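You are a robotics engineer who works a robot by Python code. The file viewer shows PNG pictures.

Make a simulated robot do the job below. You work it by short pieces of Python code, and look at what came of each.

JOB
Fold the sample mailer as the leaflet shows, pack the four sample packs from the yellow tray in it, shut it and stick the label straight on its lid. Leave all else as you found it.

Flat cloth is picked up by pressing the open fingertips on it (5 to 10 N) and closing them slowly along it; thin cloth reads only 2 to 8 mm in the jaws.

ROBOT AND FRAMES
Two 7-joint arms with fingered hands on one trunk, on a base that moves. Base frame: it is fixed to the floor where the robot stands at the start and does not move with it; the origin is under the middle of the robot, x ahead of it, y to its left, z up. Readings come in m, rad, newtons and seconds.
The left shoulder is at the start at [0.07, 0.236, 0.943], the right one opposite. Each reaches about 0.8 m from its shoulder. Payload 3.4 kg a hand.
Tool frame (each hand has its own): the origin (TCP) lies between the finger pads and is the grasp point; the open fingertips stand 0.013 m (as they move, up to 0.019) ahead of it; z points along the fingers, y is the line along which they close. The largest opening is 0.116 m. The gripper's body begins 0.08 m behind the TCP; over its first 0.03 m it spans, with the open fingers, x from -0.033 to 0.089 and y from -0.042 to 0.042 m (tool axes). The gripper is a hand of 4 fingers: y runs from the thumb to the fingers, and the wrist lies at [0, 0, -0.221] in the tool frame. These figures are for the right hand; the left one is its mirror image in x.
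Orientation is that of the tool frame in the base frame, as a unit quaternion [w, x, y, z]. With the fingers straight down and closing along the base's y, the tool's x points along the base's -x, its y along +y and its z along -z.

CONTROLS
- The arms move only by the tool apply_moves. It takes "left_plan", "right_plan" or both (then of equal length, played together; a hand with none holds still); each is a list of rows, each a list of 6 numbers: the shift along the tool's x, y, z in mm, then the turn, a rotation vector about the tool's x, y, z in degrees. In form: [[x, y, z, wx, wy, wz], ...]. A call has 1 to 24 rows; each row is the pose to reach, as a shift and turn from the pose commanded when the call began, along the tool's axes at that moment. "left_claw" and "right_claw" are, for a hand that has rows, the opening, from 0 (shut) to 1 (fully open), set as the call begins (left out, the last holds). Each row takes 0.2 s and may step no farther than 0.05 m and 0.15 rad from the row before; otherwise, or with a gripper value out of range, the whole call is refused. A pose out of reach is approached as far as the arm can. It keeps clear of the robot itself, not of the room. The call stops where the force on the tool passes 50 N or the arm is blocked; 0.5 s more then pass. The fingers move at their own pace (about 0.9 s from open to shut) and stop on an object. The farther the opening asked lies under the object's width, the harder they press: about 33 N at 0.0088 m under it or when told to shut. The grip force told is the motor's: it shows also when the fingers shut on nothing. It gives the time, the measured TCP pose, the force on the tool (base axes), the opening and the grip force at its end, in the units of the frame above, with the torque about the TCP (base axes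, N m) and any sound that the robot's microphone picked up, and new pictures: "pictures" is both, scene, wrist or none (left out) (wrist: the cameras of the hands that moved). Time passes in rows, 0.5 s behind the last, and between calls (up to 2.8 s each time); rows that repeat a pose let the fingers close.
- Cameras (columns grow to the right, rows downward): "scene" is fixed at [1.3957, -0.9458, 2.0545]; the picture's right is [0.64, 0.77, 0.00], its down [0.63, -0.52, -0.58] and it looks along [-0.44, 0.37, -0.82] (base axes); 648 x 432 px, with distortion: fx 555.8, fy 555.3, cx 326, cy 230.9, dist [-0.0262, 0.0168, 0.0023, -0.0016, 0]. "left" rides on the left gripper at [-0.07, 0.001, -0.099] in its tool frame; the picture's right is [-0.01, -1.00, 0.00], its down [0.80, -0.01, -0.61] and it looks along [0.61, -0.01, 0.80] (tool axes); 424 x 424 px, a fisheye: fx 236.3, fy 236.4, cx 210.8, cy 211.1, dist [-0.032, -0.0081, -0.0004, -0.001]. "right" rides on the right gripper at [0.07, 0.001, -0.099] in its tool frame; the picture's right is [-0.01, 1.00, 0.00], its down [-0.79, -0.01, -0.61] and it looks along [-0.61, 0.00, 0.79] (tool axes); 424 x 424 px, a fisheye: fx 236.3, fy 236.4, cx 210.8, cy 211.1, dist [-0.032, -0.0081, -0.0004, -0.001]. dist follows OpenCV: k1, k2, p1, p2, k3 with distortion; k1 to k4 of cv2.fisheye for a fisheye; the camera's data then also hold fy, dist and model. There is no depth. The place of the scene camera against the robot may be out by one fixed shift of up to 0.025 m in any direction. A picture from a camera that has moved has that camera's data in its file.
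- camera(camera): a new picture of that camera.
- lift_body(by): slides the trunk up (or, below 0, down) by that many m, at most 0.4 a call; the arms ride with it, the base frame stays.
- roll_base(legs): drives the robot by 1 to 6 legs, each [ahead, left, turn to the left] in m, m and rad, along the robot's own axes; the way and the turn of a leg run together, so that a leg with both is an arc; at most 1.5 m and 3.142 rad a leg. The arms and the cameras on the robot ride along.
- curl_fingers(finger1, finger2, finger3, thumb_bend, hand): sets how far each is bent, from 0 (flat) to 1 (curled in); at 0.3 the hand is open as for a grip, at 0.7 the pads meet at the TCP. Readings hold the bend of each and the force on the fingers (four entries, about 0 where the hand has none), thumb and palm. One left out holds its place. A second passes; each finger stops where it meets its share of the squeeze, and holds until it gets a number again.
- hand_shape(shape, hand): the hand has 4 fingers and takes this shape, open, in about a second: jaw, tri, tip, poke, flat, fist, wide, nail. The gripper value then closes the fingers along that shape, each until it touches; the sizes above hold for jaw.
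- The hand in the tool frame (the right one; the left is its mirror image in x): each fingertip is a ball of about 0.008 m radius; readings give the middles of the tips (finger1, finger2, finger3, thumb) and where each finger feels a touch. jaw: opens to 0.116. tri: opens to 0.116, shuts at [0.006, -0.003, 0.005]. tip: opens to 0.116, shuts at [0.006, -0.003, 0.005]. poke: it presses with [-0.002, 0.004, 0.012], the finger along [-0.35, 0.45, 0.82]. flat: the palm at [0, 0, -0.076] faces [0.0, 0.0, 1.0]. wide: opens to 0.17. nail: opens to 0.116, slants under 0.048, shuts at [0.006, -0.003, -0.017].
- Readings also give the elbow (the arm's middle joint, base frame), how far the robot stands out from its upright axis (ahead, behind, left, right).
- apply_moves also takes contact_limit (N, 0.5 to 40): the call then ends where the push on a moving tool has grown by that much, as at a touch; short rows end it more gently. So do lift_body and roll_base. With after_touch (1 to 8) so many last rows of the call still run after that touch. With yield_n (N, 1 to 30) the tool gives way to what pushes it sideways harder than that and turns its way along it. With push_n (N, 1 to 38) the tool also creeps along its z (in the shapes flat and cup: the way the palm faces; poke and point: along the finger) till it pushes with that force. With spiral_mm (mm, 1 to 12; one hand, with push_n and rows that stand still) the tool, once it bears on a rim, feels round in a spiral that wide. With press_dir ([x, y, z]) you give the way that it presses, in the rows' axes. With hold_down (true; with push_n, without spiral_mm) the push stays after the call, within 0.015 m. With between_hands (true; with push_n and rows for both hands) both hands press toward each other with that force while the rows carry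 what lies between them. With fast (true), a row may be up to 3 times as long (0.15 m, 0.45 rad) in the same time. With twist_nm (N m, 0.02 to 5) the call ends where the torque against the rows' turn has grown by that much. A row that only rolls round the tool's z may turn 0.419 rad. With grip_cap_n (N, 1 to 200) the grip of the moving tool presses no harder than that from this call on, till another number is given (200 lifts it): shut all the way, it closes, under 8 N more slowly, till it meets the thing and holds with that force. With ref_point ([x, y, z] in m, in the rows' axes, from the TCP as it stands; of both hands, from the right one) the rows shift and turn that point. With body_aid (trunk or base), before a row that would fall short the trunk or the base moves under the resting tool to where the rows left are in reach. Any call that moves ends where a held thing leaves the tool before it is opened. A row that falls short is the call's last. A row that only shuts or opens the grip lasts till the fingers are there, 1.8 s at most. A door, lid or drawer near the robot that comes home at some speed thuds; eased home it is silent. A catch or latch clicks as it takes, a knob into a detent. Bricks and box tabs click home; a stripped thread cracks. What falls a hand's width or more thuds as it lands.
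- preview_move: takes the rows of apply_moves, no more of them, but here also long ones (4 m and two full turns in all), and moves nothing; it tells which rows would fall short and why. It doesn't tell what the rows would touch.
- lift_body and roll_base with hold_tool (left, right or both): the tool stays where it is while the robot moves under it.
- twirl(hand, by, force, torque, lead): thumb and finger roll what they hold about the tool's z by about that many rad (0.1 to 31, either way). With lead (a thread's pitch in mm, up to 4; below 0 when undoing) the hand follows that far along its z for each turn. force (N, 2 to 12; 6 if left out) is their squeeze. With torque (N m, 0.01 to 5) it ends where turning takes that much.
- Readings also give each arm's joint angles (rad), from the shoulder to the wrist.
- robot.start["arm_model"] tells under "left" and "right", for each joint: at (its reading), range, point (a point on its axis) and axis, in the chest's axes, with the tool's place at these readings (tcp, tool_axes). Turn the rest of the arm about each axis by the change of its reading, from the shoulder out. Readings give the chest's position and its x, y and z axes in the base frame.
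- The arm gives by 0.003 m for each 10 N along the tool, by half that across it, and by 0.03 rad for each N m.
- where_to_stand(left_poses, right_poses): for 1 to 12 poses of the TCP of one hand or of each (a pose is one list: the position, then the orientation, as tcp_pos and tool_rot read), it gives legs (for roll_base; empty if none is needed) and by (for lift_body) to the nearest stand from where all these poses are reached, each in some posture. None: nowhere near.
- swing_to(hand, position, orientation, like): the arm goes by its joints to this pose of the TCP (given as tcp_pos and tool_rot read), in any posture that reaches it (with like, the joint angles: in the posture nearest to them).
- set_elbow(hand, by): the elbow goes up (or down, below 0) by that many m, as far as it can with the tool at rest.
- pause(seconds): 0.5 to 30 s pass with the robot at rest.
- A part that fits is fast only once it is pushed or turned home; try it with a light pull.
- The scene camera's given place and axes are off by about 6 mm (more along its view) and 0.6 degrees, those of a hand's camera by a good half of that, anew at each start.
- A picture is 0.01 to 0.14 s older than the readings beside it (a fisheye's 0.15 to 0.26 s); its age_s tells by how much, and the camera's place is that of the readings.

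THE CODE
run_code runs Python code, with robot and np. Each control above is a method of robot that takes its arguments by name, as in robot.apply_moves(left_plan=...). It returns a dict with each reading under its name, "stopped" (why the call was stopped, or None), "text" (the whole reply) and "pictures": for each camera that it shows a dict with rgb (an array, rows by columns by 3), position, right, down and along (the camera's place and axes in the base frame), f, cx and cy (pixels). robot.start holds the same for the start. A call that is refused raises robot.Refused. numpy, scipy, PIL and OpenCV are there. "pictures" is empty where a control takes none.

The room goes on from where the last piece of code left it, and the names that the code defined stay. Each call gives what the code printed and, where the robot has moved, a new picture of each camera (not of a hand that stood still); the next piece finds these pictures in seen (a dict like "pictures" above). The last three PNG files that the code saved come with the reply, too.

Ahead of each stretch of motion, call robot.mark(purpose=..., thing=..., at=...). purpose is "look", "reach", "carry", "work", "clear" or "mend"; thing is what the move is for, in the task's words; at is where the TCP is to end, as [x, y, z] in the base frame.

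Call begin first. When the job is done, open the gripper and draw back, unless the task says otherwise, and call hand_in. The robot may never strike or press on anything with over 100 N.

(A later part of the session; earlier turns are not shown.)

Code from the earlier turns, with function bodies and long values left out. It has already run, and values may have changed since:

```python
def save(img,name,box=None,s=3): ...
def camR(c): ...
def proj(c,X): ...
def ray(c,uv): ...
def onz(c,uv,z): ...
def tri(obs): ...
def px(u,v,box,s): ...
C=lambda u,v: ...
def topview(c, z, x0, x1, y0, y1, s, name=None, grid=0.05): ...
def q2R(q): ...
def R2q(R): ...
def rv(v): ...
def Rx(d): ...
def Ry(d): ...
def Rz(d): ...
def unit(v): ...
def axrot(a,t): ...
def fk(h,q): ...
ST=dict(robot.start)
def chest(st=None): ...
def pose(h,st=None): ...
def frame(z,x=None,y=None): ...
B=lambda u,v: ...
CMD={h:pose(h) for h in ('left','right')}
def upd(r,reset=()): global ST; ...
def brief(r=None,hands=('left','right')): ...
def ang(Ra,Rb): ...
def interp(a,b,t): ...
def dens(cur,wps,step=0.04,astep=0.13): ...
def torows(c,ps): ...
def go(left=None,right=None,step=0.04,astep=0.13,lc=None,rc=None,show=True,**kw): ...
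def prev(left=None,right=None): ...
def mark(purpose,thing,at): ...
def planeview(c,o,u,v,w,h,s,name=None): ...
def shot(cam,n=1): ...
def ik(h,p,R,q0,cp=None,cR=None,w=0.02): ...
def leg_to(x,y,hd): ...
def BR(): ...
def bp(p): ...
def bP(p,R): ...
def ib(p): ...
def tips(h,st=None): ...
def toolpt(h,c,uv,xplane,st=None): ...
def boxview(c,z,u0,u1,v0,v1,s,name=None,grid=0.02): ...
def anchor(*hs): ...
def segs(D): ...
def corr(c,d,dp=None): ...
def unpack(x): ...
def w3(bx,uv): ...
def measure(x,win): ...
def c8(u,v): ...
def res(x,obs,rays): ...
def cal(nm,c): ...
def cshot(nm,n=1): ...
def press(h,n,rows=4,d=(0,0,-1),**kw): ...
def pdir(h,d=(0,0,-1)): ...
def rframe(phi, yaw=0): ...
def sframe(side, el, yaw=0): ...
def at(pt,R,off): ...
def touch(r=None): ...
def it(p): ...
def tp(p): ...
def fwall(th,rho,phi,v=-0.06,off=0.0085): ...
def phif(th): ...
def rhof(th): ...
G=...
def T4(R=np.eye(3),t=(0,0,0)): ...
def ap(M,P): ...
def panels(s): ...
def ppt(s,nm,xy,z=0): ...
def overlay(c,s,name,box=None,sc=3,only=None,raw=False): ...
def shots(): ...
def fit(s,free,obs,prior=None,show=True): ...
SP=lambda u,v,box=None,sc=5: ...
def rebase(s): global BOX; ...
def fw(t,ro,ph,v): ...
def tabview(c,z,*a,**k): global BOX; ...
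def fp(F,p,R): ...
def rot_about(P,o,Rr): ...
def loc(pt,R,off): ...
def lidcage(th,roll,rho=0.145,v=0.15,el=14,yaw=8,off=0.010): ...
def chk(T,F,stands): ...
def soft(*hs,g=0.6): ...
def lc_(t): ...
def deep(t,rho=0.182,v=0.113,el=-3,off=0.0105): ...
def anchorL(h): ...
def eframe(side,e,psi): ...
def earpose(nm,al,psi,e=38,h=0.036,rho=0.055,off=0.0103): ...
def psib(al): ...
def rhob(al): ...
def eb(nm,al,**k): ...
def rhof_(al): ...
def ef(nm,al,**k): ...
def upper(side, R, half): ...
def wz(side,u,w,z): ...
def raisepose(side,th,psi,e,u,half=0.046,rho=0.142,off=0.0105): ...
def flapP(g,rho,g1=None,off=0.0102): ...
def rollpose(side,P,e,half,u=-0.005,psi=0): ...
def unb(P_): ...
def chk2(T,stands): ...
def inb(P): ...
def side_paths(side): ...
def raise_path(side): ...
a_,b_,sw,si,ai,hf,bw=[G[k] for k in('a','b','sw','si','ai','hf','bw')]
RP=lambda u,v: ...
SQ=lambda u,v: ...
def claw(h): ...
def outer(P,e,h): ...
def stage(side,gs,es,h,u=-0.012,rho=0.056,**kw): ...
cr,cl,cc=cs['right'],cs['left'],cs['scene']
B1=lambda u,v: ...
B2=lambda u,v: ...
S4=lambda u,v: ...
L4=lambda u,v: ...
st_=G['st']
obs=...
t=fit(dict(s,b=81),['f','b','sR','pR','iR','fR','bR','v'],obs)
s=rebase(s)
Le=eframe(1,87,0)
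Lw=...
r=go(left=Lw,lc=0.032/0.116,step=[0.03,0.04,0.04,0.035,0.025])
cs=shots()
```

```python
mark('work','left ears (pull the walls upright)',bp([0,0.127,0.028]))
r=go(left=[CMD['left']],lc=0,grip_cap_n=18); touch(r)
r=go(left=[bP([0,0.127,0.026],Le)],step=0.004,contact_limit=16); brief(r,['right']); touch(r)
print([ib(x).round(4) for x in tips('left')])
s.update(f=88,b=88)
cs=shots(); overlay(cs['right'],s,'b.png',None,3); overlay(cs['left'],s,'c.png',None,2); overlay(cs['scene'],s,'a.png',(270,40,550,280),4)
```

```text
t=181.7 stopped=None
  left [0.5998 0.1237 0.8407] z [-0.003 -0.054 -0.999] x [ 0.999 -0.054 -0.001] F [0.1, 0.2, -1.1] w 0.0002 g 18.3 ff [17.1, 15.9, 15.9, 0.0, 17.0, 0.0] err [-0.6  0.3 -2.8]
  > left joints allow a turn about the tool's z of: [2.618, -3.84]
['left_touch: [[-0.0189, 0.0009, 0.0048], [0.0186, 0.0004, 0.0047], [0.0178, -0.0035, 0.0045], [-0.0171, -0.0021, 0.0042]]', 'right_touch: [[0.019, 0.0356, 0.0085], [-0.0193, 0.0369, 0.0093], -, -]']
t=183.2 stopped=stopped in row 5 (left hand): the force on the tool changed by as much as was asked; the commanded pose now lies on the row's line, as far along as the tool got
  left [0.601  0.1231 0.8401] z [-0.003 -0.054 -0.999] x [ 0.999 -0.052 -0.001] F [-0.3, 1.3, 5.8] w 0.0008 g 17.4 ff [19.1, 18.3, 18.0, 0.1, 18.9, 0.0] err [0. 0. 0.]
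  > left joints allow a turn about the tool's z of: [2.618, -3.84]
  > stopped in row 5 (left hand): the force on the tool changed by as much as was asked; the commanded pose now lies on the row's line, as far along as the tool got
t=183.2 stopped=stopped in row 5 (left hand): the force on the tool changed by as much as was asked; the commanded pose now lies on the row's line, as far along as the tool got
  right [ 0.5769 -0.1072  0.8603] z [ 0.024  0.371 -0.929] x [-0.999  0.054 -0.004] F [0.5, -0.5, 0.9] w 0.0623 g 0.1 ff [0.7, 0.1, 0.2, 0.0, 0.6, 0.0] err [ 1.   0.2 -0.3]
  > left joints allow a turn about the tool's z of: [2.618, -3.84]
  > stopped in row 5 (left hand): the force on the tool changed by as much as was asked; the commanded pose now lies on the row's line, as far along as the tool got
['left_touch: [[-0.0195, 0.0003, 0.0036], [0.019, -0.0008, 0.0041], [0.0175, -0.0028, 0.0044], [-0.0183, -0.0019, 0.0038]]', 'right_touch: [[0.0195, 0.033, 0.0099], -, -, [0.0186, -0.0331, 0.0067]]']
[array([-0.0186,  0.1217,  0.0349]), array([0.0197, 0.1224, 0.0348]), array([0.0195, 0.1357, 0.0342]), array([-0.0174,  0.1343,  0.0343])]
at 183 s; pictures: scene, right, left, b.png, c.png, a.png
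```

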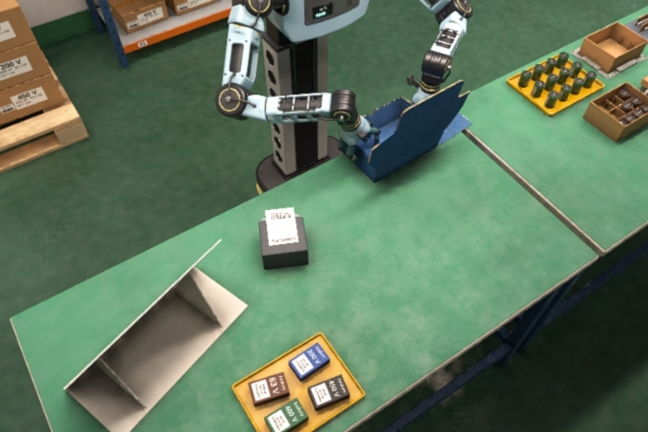

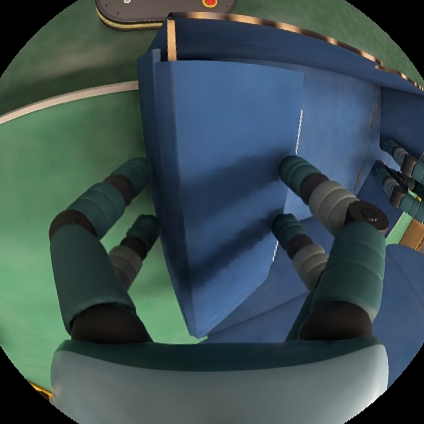

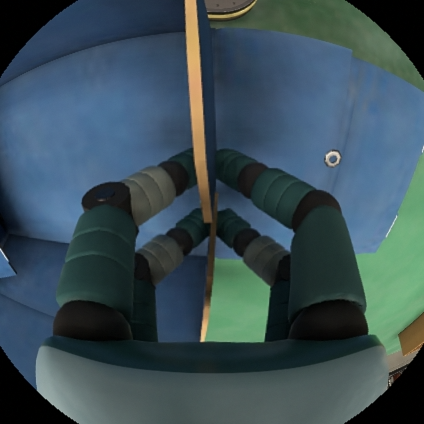

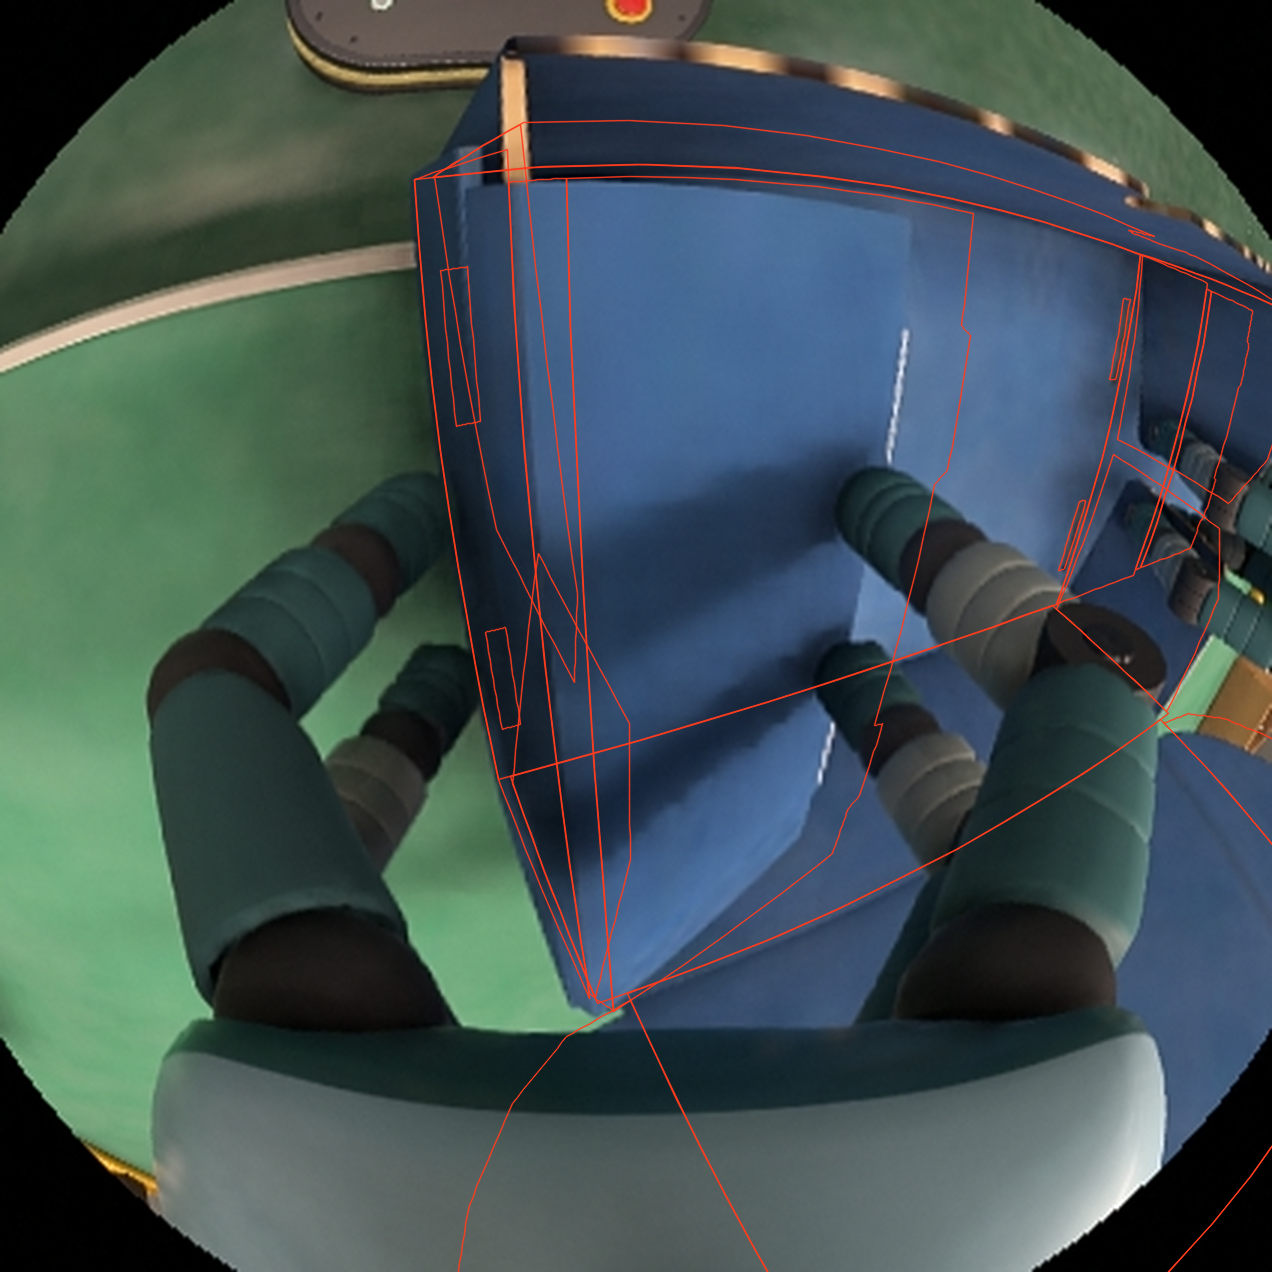

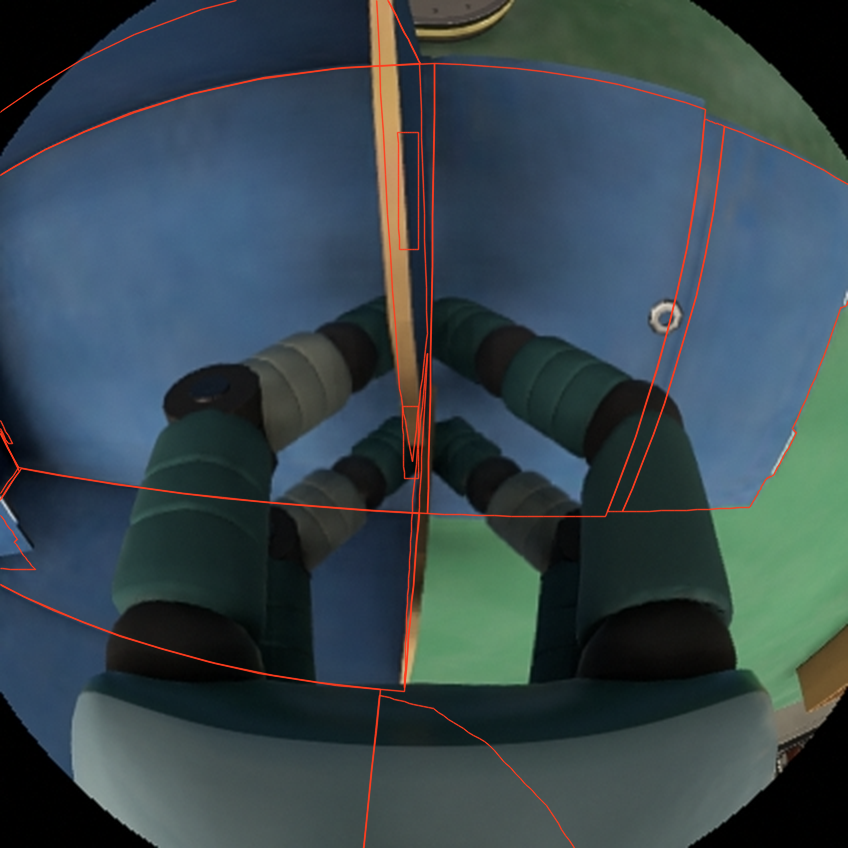

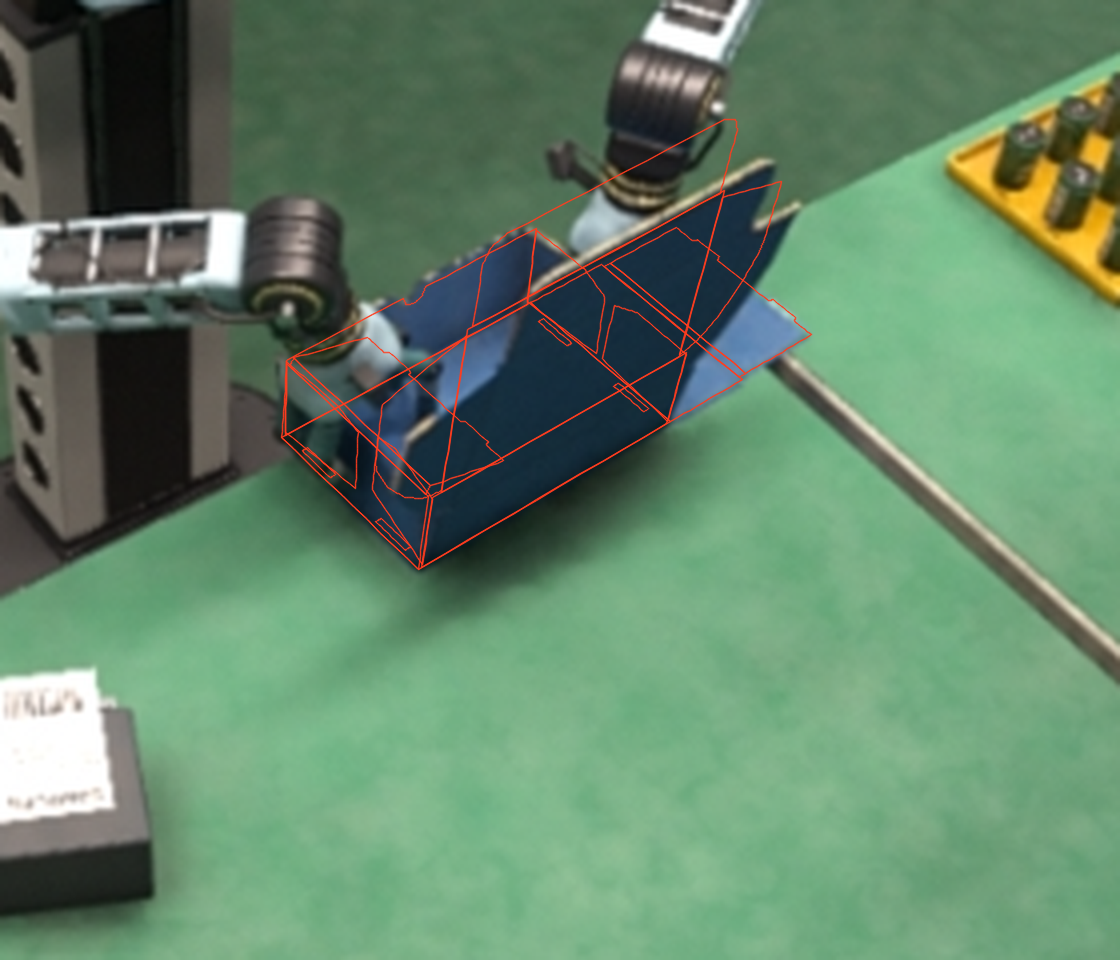

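```python
anchorL('left')
r=go(left=[CMD['left']],lc=0,grip_cap_n=5)
r=go(left=[bP([0.001,0.128,0.020],Le)],step=0.004,contact_limit=14); brief(r,['right']); touch(r)
print([ib(x).round(4) for x in tips('left')])
cs=shots(); overlay(cs['right'],s,'b.png',None,3); overlay(cs['left'],s,'c.png',None,2); overlay(cs['scene'],s,'a.png',(270,40,550,280),4)
```

```text
t=184.2 stopped=None
  left [0.6011 0.1234 0.8401] z [-0.003 -0.054 -0.999] x [ 0.999 -0.052 -0.001] F [-0.4, 0.2, 4.3] w 0.0013 g 5.8 ff [7.7, 7.4, 7.4, 0.1, 7.4, 0.0] err [0.  0.7 1.9]
  > left joints allow a turn about the tool's z of: [2.618, -3.84]
t=185.8 stopped=None
  left [0.6019 0.1243 0.8238] z [-0.001 -0.054 -0.999] x [ 0.999 -0.054  0.001] F [0.5, 1.0, 7.1] w 0.0006 g 5.0 ff [6.6, 5.3, 5.2, 0.0, 6.4, 0.0] err [0.5 1.  2.3]
  > left joints allow a turn about the tool's z of: [2.618, -4.189]
t=185.8 stopped=None
  right [ 0.5766 -0.107   0.8605] z [ 0.024  0.371 -0.929] x [-0.999  0.054 -0.004] F [-0.4, -0.6, 0.8] w 0.0653 g 0.0 ff [0.4, 0.3, 0.4, 0.0, 0.3, 0.0] err [ 0.7  0.4 -0.1]
  > left joints allow a turn about the tool's z of: [2.618, -4.189]
['left_touch: [[-0.0191, 0.0012, 0.0037], [0.0191, -0.0009, 0.0043], [0.0181, -0.0035, 0.005], [-0.0173, -0.0019, 0.0047]]', 'right_touch: [[0.019, 0.0349, 0.01], [-0.0191, 0.0347, 0.0094], -, -]']
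[array([-0.0175,  0.1235,  0.018 ]), array([0.0206, 0.1237, 0.0185]), array([0.0205, 0.1383, 0.0172]), array([-0.0165,  0.1362,  0.0178])]
at 186 s; pictures: scene, left, b.png, c.png, a.png
```

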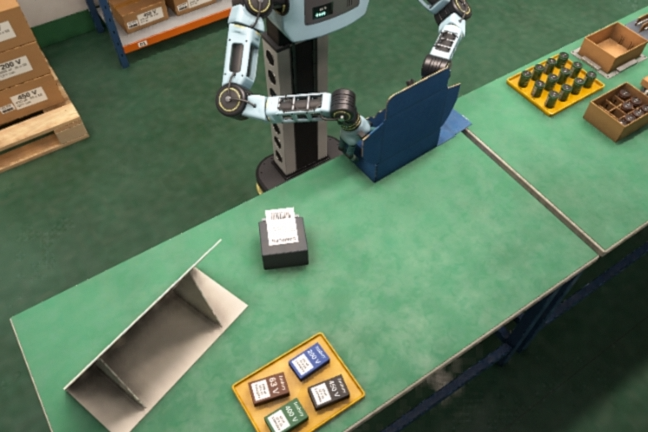

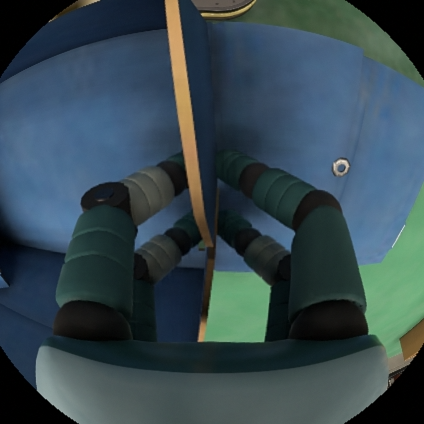

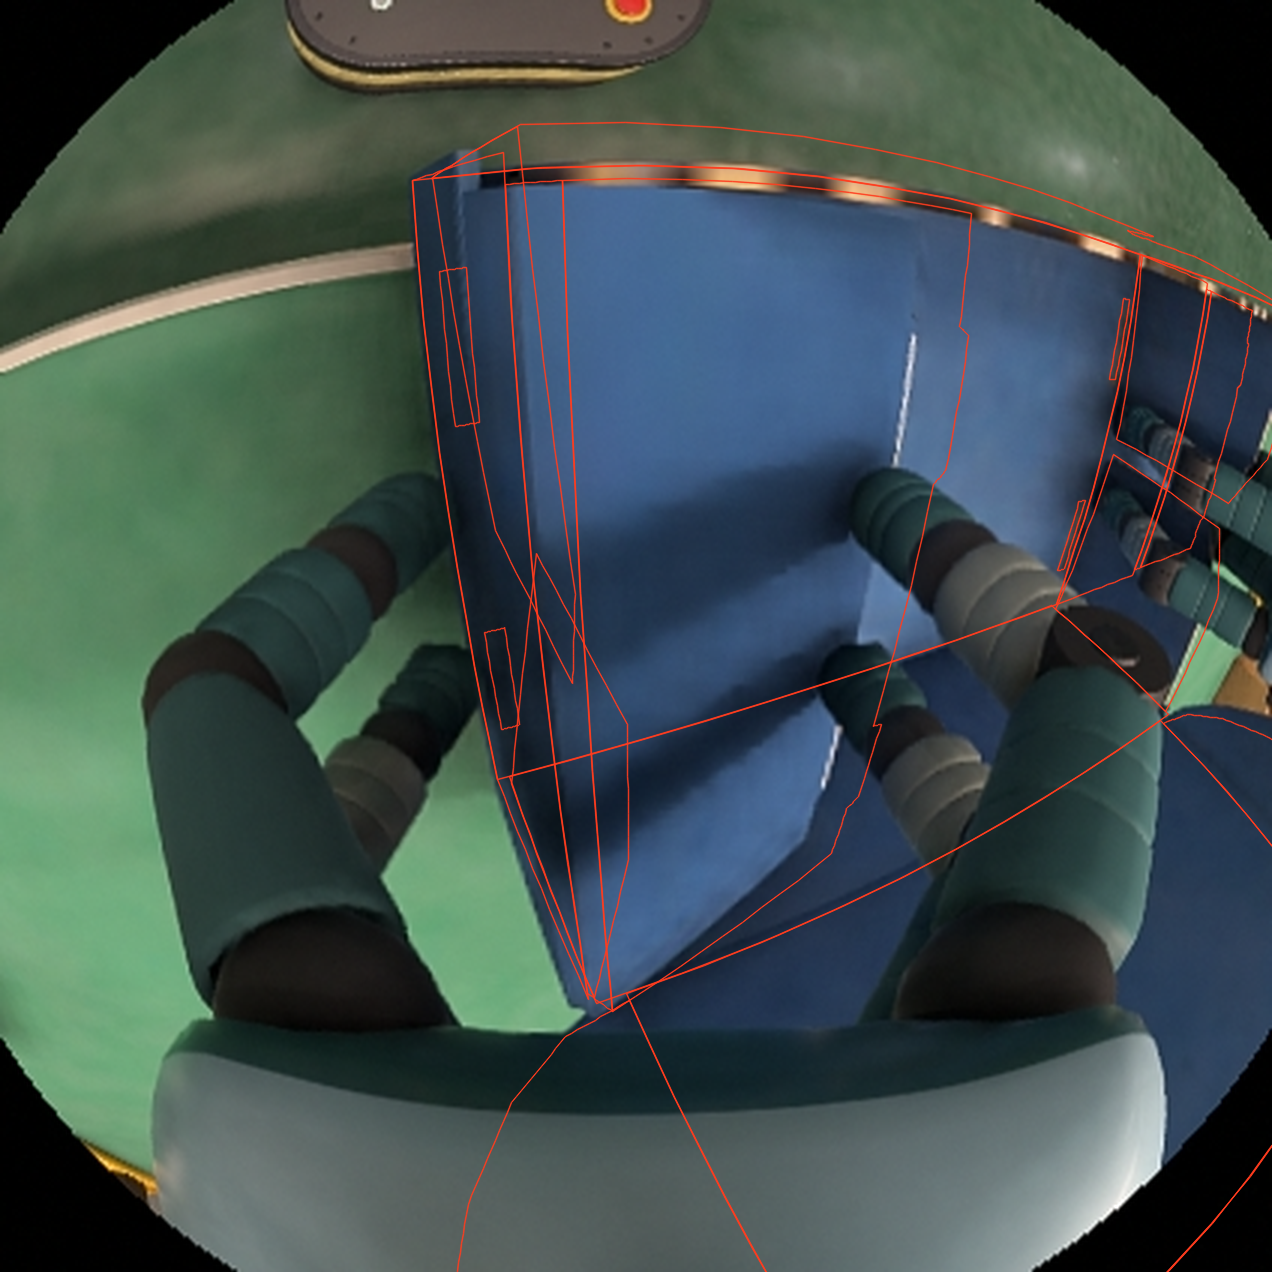

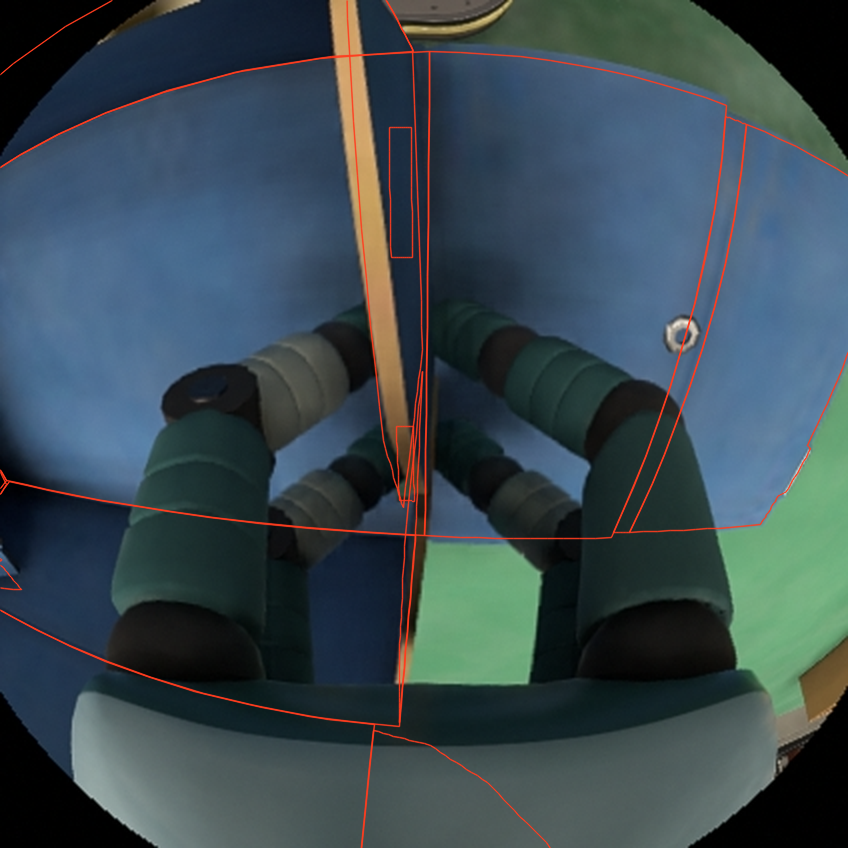

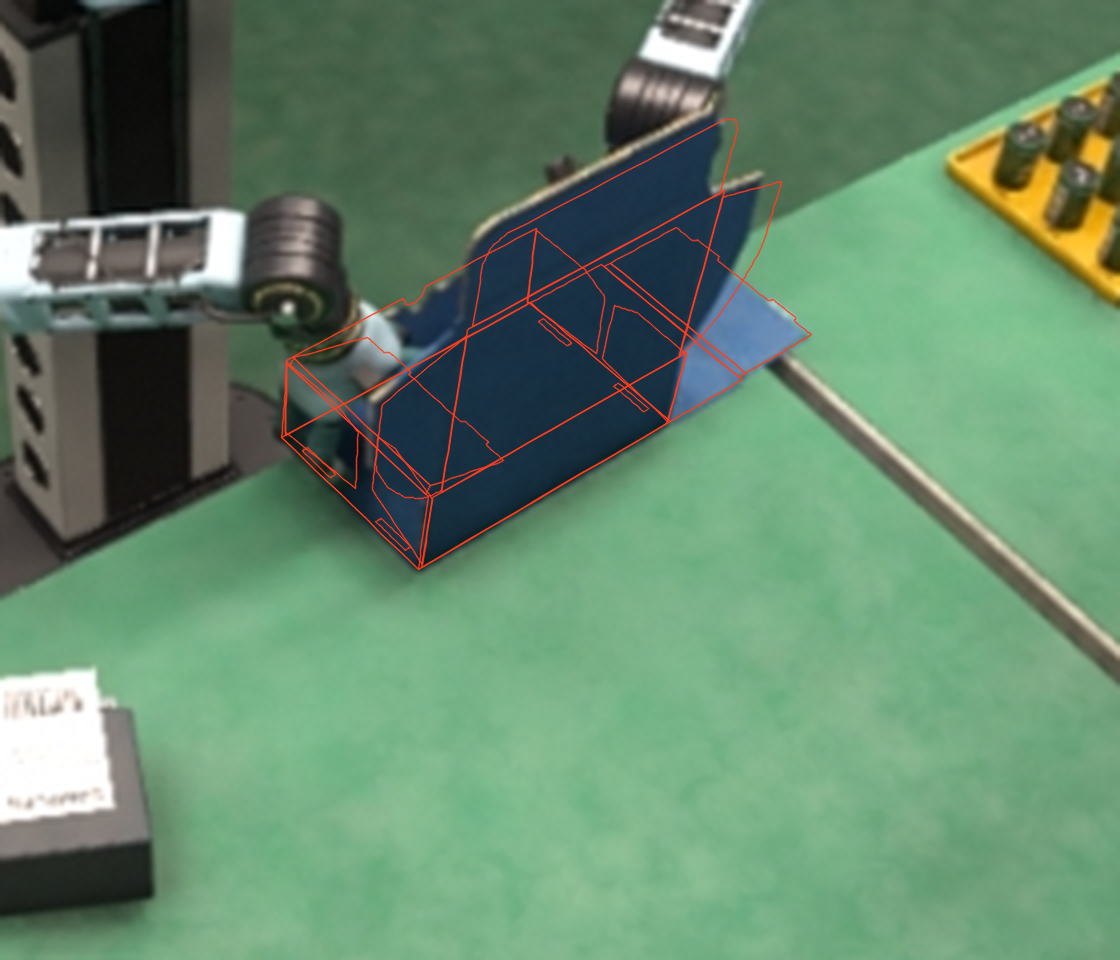

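```python
s.update(f=91,b=90.5,fR=90,bR=90)
mark('work','right inner flap',bp(rollpose(-1,flapP(180,0.056),88,0.014,u=-0.012)[0]))
r=stage(-1,[127,134],[75,80],0.034)
if not r['stopped']: r=stage(-1,[146,150],[84,86],0.0275)
if not r['stopped']: r=stage(-1,[164,166],[87,88],0.021)
s.update(sR=90,pR=70,iR=96)
cs=shots(); overlay(cs['right'],s,'b.png',None,3); overlay(cs['left'],s,'c.png',None,2); overlay(cs['scene'],s,'a.png',(270,40,550,280),4)
```

```text
outer [[0.0073, 0.0378], [0.0121, 0.0376]]
t=186.7 stopped=None
  right [ 0.5765 -0.1129  0.8491] z [ 0.01   0.165 -0.986] x [-0.999  0.052 -0.002] F [-0.4, -1.4, -0.1] w 0.0462 g 6.6 ff [0.9, 0.9, 2.5, 0.1, 1.4, 0.0] err [ 0.8 -1.2 -0.9]
  > right joints allow a turn about the tool's z of: [4.014, -2.443]
['left_touch: [[-0.0193, 0.0007, 0.0039], [0.0191, -0.0004, 0.004], [0.0183, -0.0034, 0.0047], [-0.0172, -0.0022, 0.0046]]', 'right_touch: [[0.0187, 0.0238, 0.008], [-0.0188, 0.0236, 0.0078], [-0.019, -0.0241, 0.0049], [0.0185, -0.0239, 0.0048]]']
[0.0, 0.8, 7.5] [array([-0.0304, -0.0794,  0.0478]), array([ 0.0071, -0.0792,  0.0483]), array([ 0.0073, -0.1377,  0.0381]), array([-0.0292, -0.1388,  0.0388])]
outer [[0.0074, 0.0345], [0.0105, 0.0338]]
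t=188.2 stopped=stopped in row 2 (right hand): the held thing left the tool; the commanded pose is now the measured one
  right [ 0.5783 -0.1151  0.8443] z [ 0.008  0.068 -0.998] x [-0.999  0.054 -0.004] F [-0.2, -0.3, 0.6] w 0.0411 g 0.1 ff [0.6, 0.4, 0.1, 0.0, 0.1, 0.0] err [0. 0. 0.]
  > right joints allow a turn about the tool's z of: [4.014, -2.443]
  > stopped in row 2 (right hand): the held thing left the tool; the commanded pose is now the measured one
['left_touch: [[-0.0175, 0.0008, 0.004], [0.018, 0.0003, 0.0043], [0.0194, -0.0034, 0.0034], [-0.0181, -0.002, 0.0042]]', 'right_touch: [[0.0186, 0.0256, 0.0085], [-0.0182, 0.0247, 0.0092], -, -]']
[-1.5, 0.0, 1.2] [array([-0.028 , -0.0805,  0.04  ]), array([ 0.0094, -0.0801,  0.0398]), array([ 0.0097, -0.1386,  0.0367]), array([-0.0268, -0.1388,  0.0358])]
at 188 s; pictures: scene, right, b.png, c.png, a.png
```

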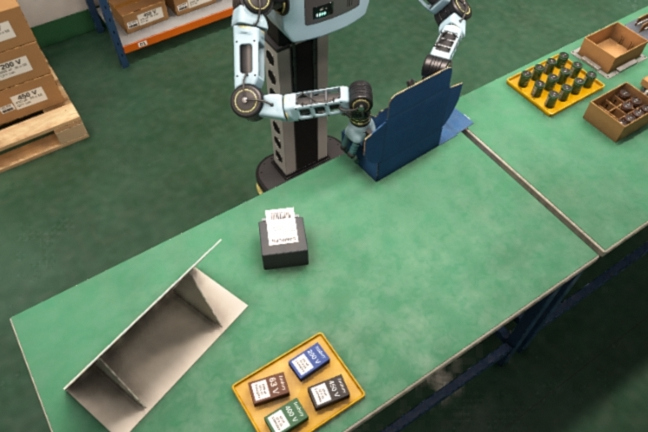

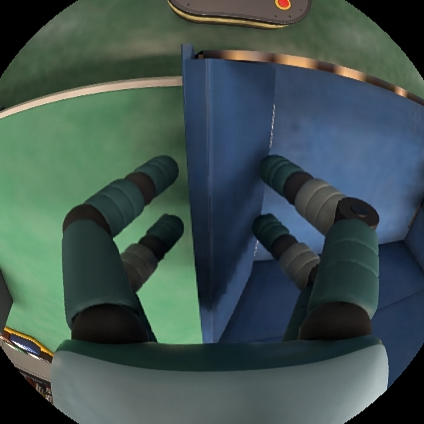

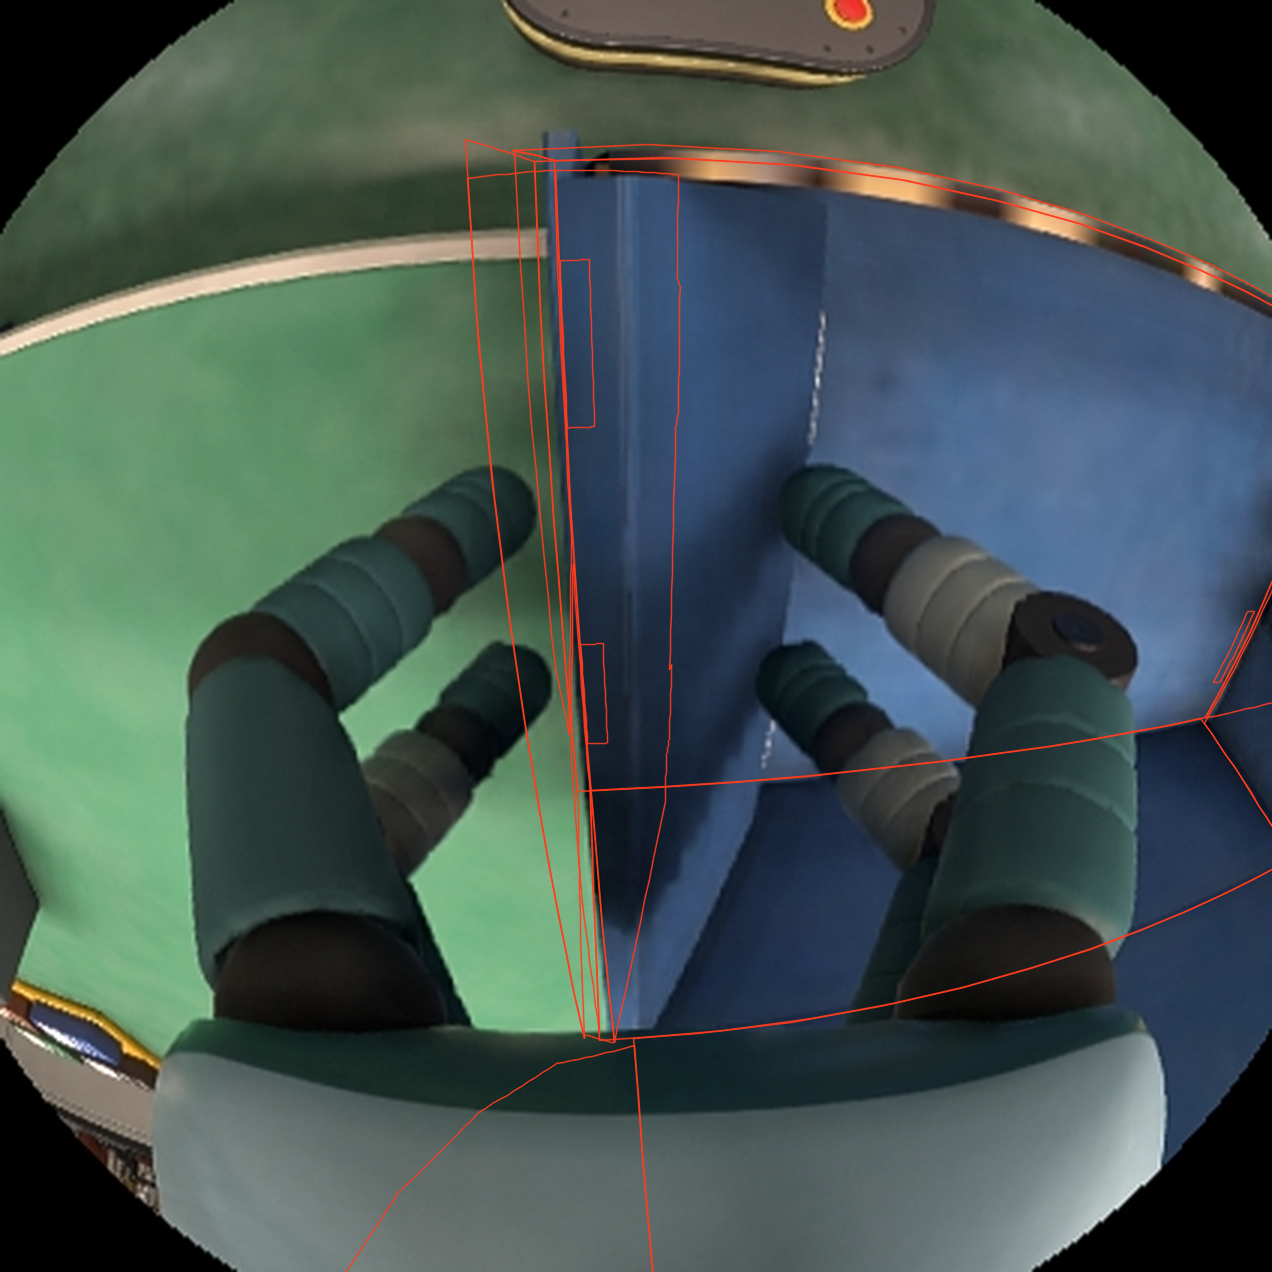

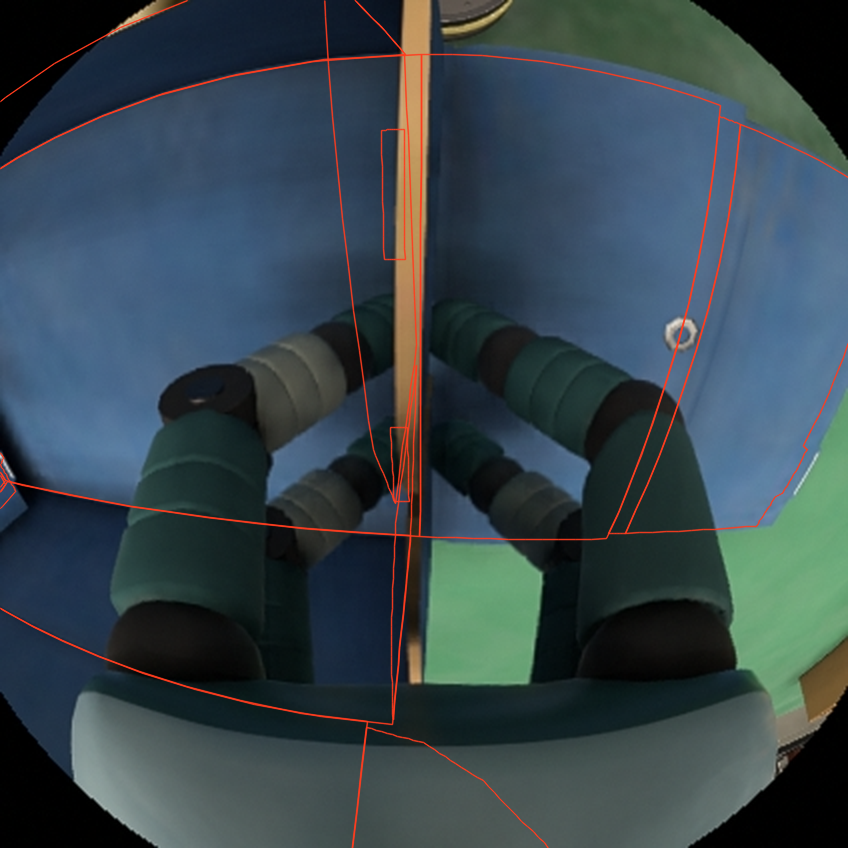

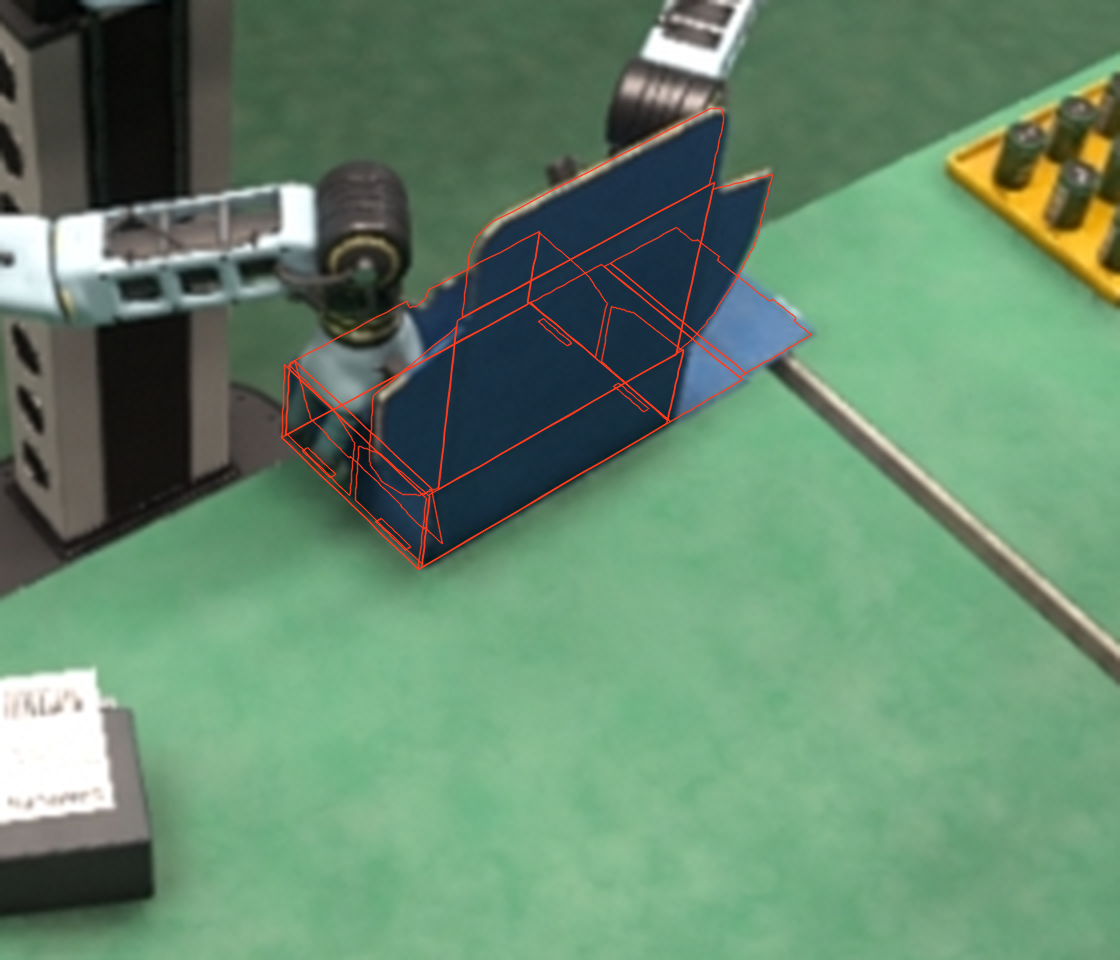

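```python
s=rebase(dict(s,v=0.0045))
Re=eframe(-1,89,0)
W=[bP([-0.010,-(b_-0.009),0.037],eframe(-1,88,0)),bP([-0.010,-(b_-0.0037),0.032],Re)]
r=go(right=W); touch(r)
r=go(right=[W[-1]],rc=0,grip_cap_n=10); touch(r); brief(r,['left'])
print([ib(x).round(4) for x in tips('right')])
s.update(sR=90,pR=90,iR=90)
cs=shots(); overlay(cs['right'],s,'b.png',None,3); overlay(cs['left'],s,'c.png',None,2)
```

```text
t=189.2 stopped=None
  right [ 0.5747 -0.1231  0.8331] z [ 0.003  0.02  -1.   ] x [-0.998  0.056 -0.001] F [1.2, 2.5, 1.1] w 0.0389 g 0.0 ff [1.0, 0.9, 0.0, 0.1, 0.0, 0.0] err [-2.3  1.  -0.4]
  > right joints allow a turn about the tool's z of: [4.014, -2.443]
['left_touch: [[-0.0178, 0.0012, 0.0036], [0.0188, 0.0002, 0.0038], [0.0195, -0.0034, 0.0046], [-0.0176, -0.0012, 0.0037]]', 'right_touch: [[0.0186, 0.0218, 0.007], [-0.0188, 0.0216, 0.0074], -, -]']
t=191.1 stopped=None
  right [ 0.5773 -0.1236  0.8318] z [ 0.003  0.018 -1.   ] x [-0.998  0.056 -0.001] F [0.1, -2.0, -0.5] w 0.0121 g 10.1 ff [4.4, 3.5, 5.2, 0.1, 4.4, 0.1] err [ 0.3  0.5 -1.7]
  > right joints allow a turn about the tool's z of: [4.014, -2.443]
['left_touch: [[-0.0175, 0.0008, 0.0036], [0.018, -0.0001, 0.0042], [0.0194, -0.0029, 0.0038], [-0.0183, -0.0021, 0.0038]]', 'right_touch: [[0.0196, 0.0118, 0.0031], [-0.0192, 0.012, 0.003], [-0.0192, 0.0025, 0.0017], [0.0181, 0.002, 0.0023]]']
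t=191.1 stopped=None
  left [0.6019 0.1242 0.8238] z [-0.005 -0.052 -0.999] x [ 0.999 -0.052 -0.003] F [-0.3, 1.1, 2.9] w 0.0017 g 5.2 ff [5.3, 4.9, 5.4, 0.0, 5.8, 0.1] err [0.5 0.9 2.3]
  > right joints allow a turn about the tool's z of: [4.014, -2.443]
[array([-0.0291, -0.1063,  0.0278]), array([ 0.009 , -0.1069,  0.028 ]), array([ 0.0092, -0.1288,  0.029 ]), array([-0.0282, -0.1283,  0.0283])]
at 191 s; pictures: scene, right, b.png, c.png
```

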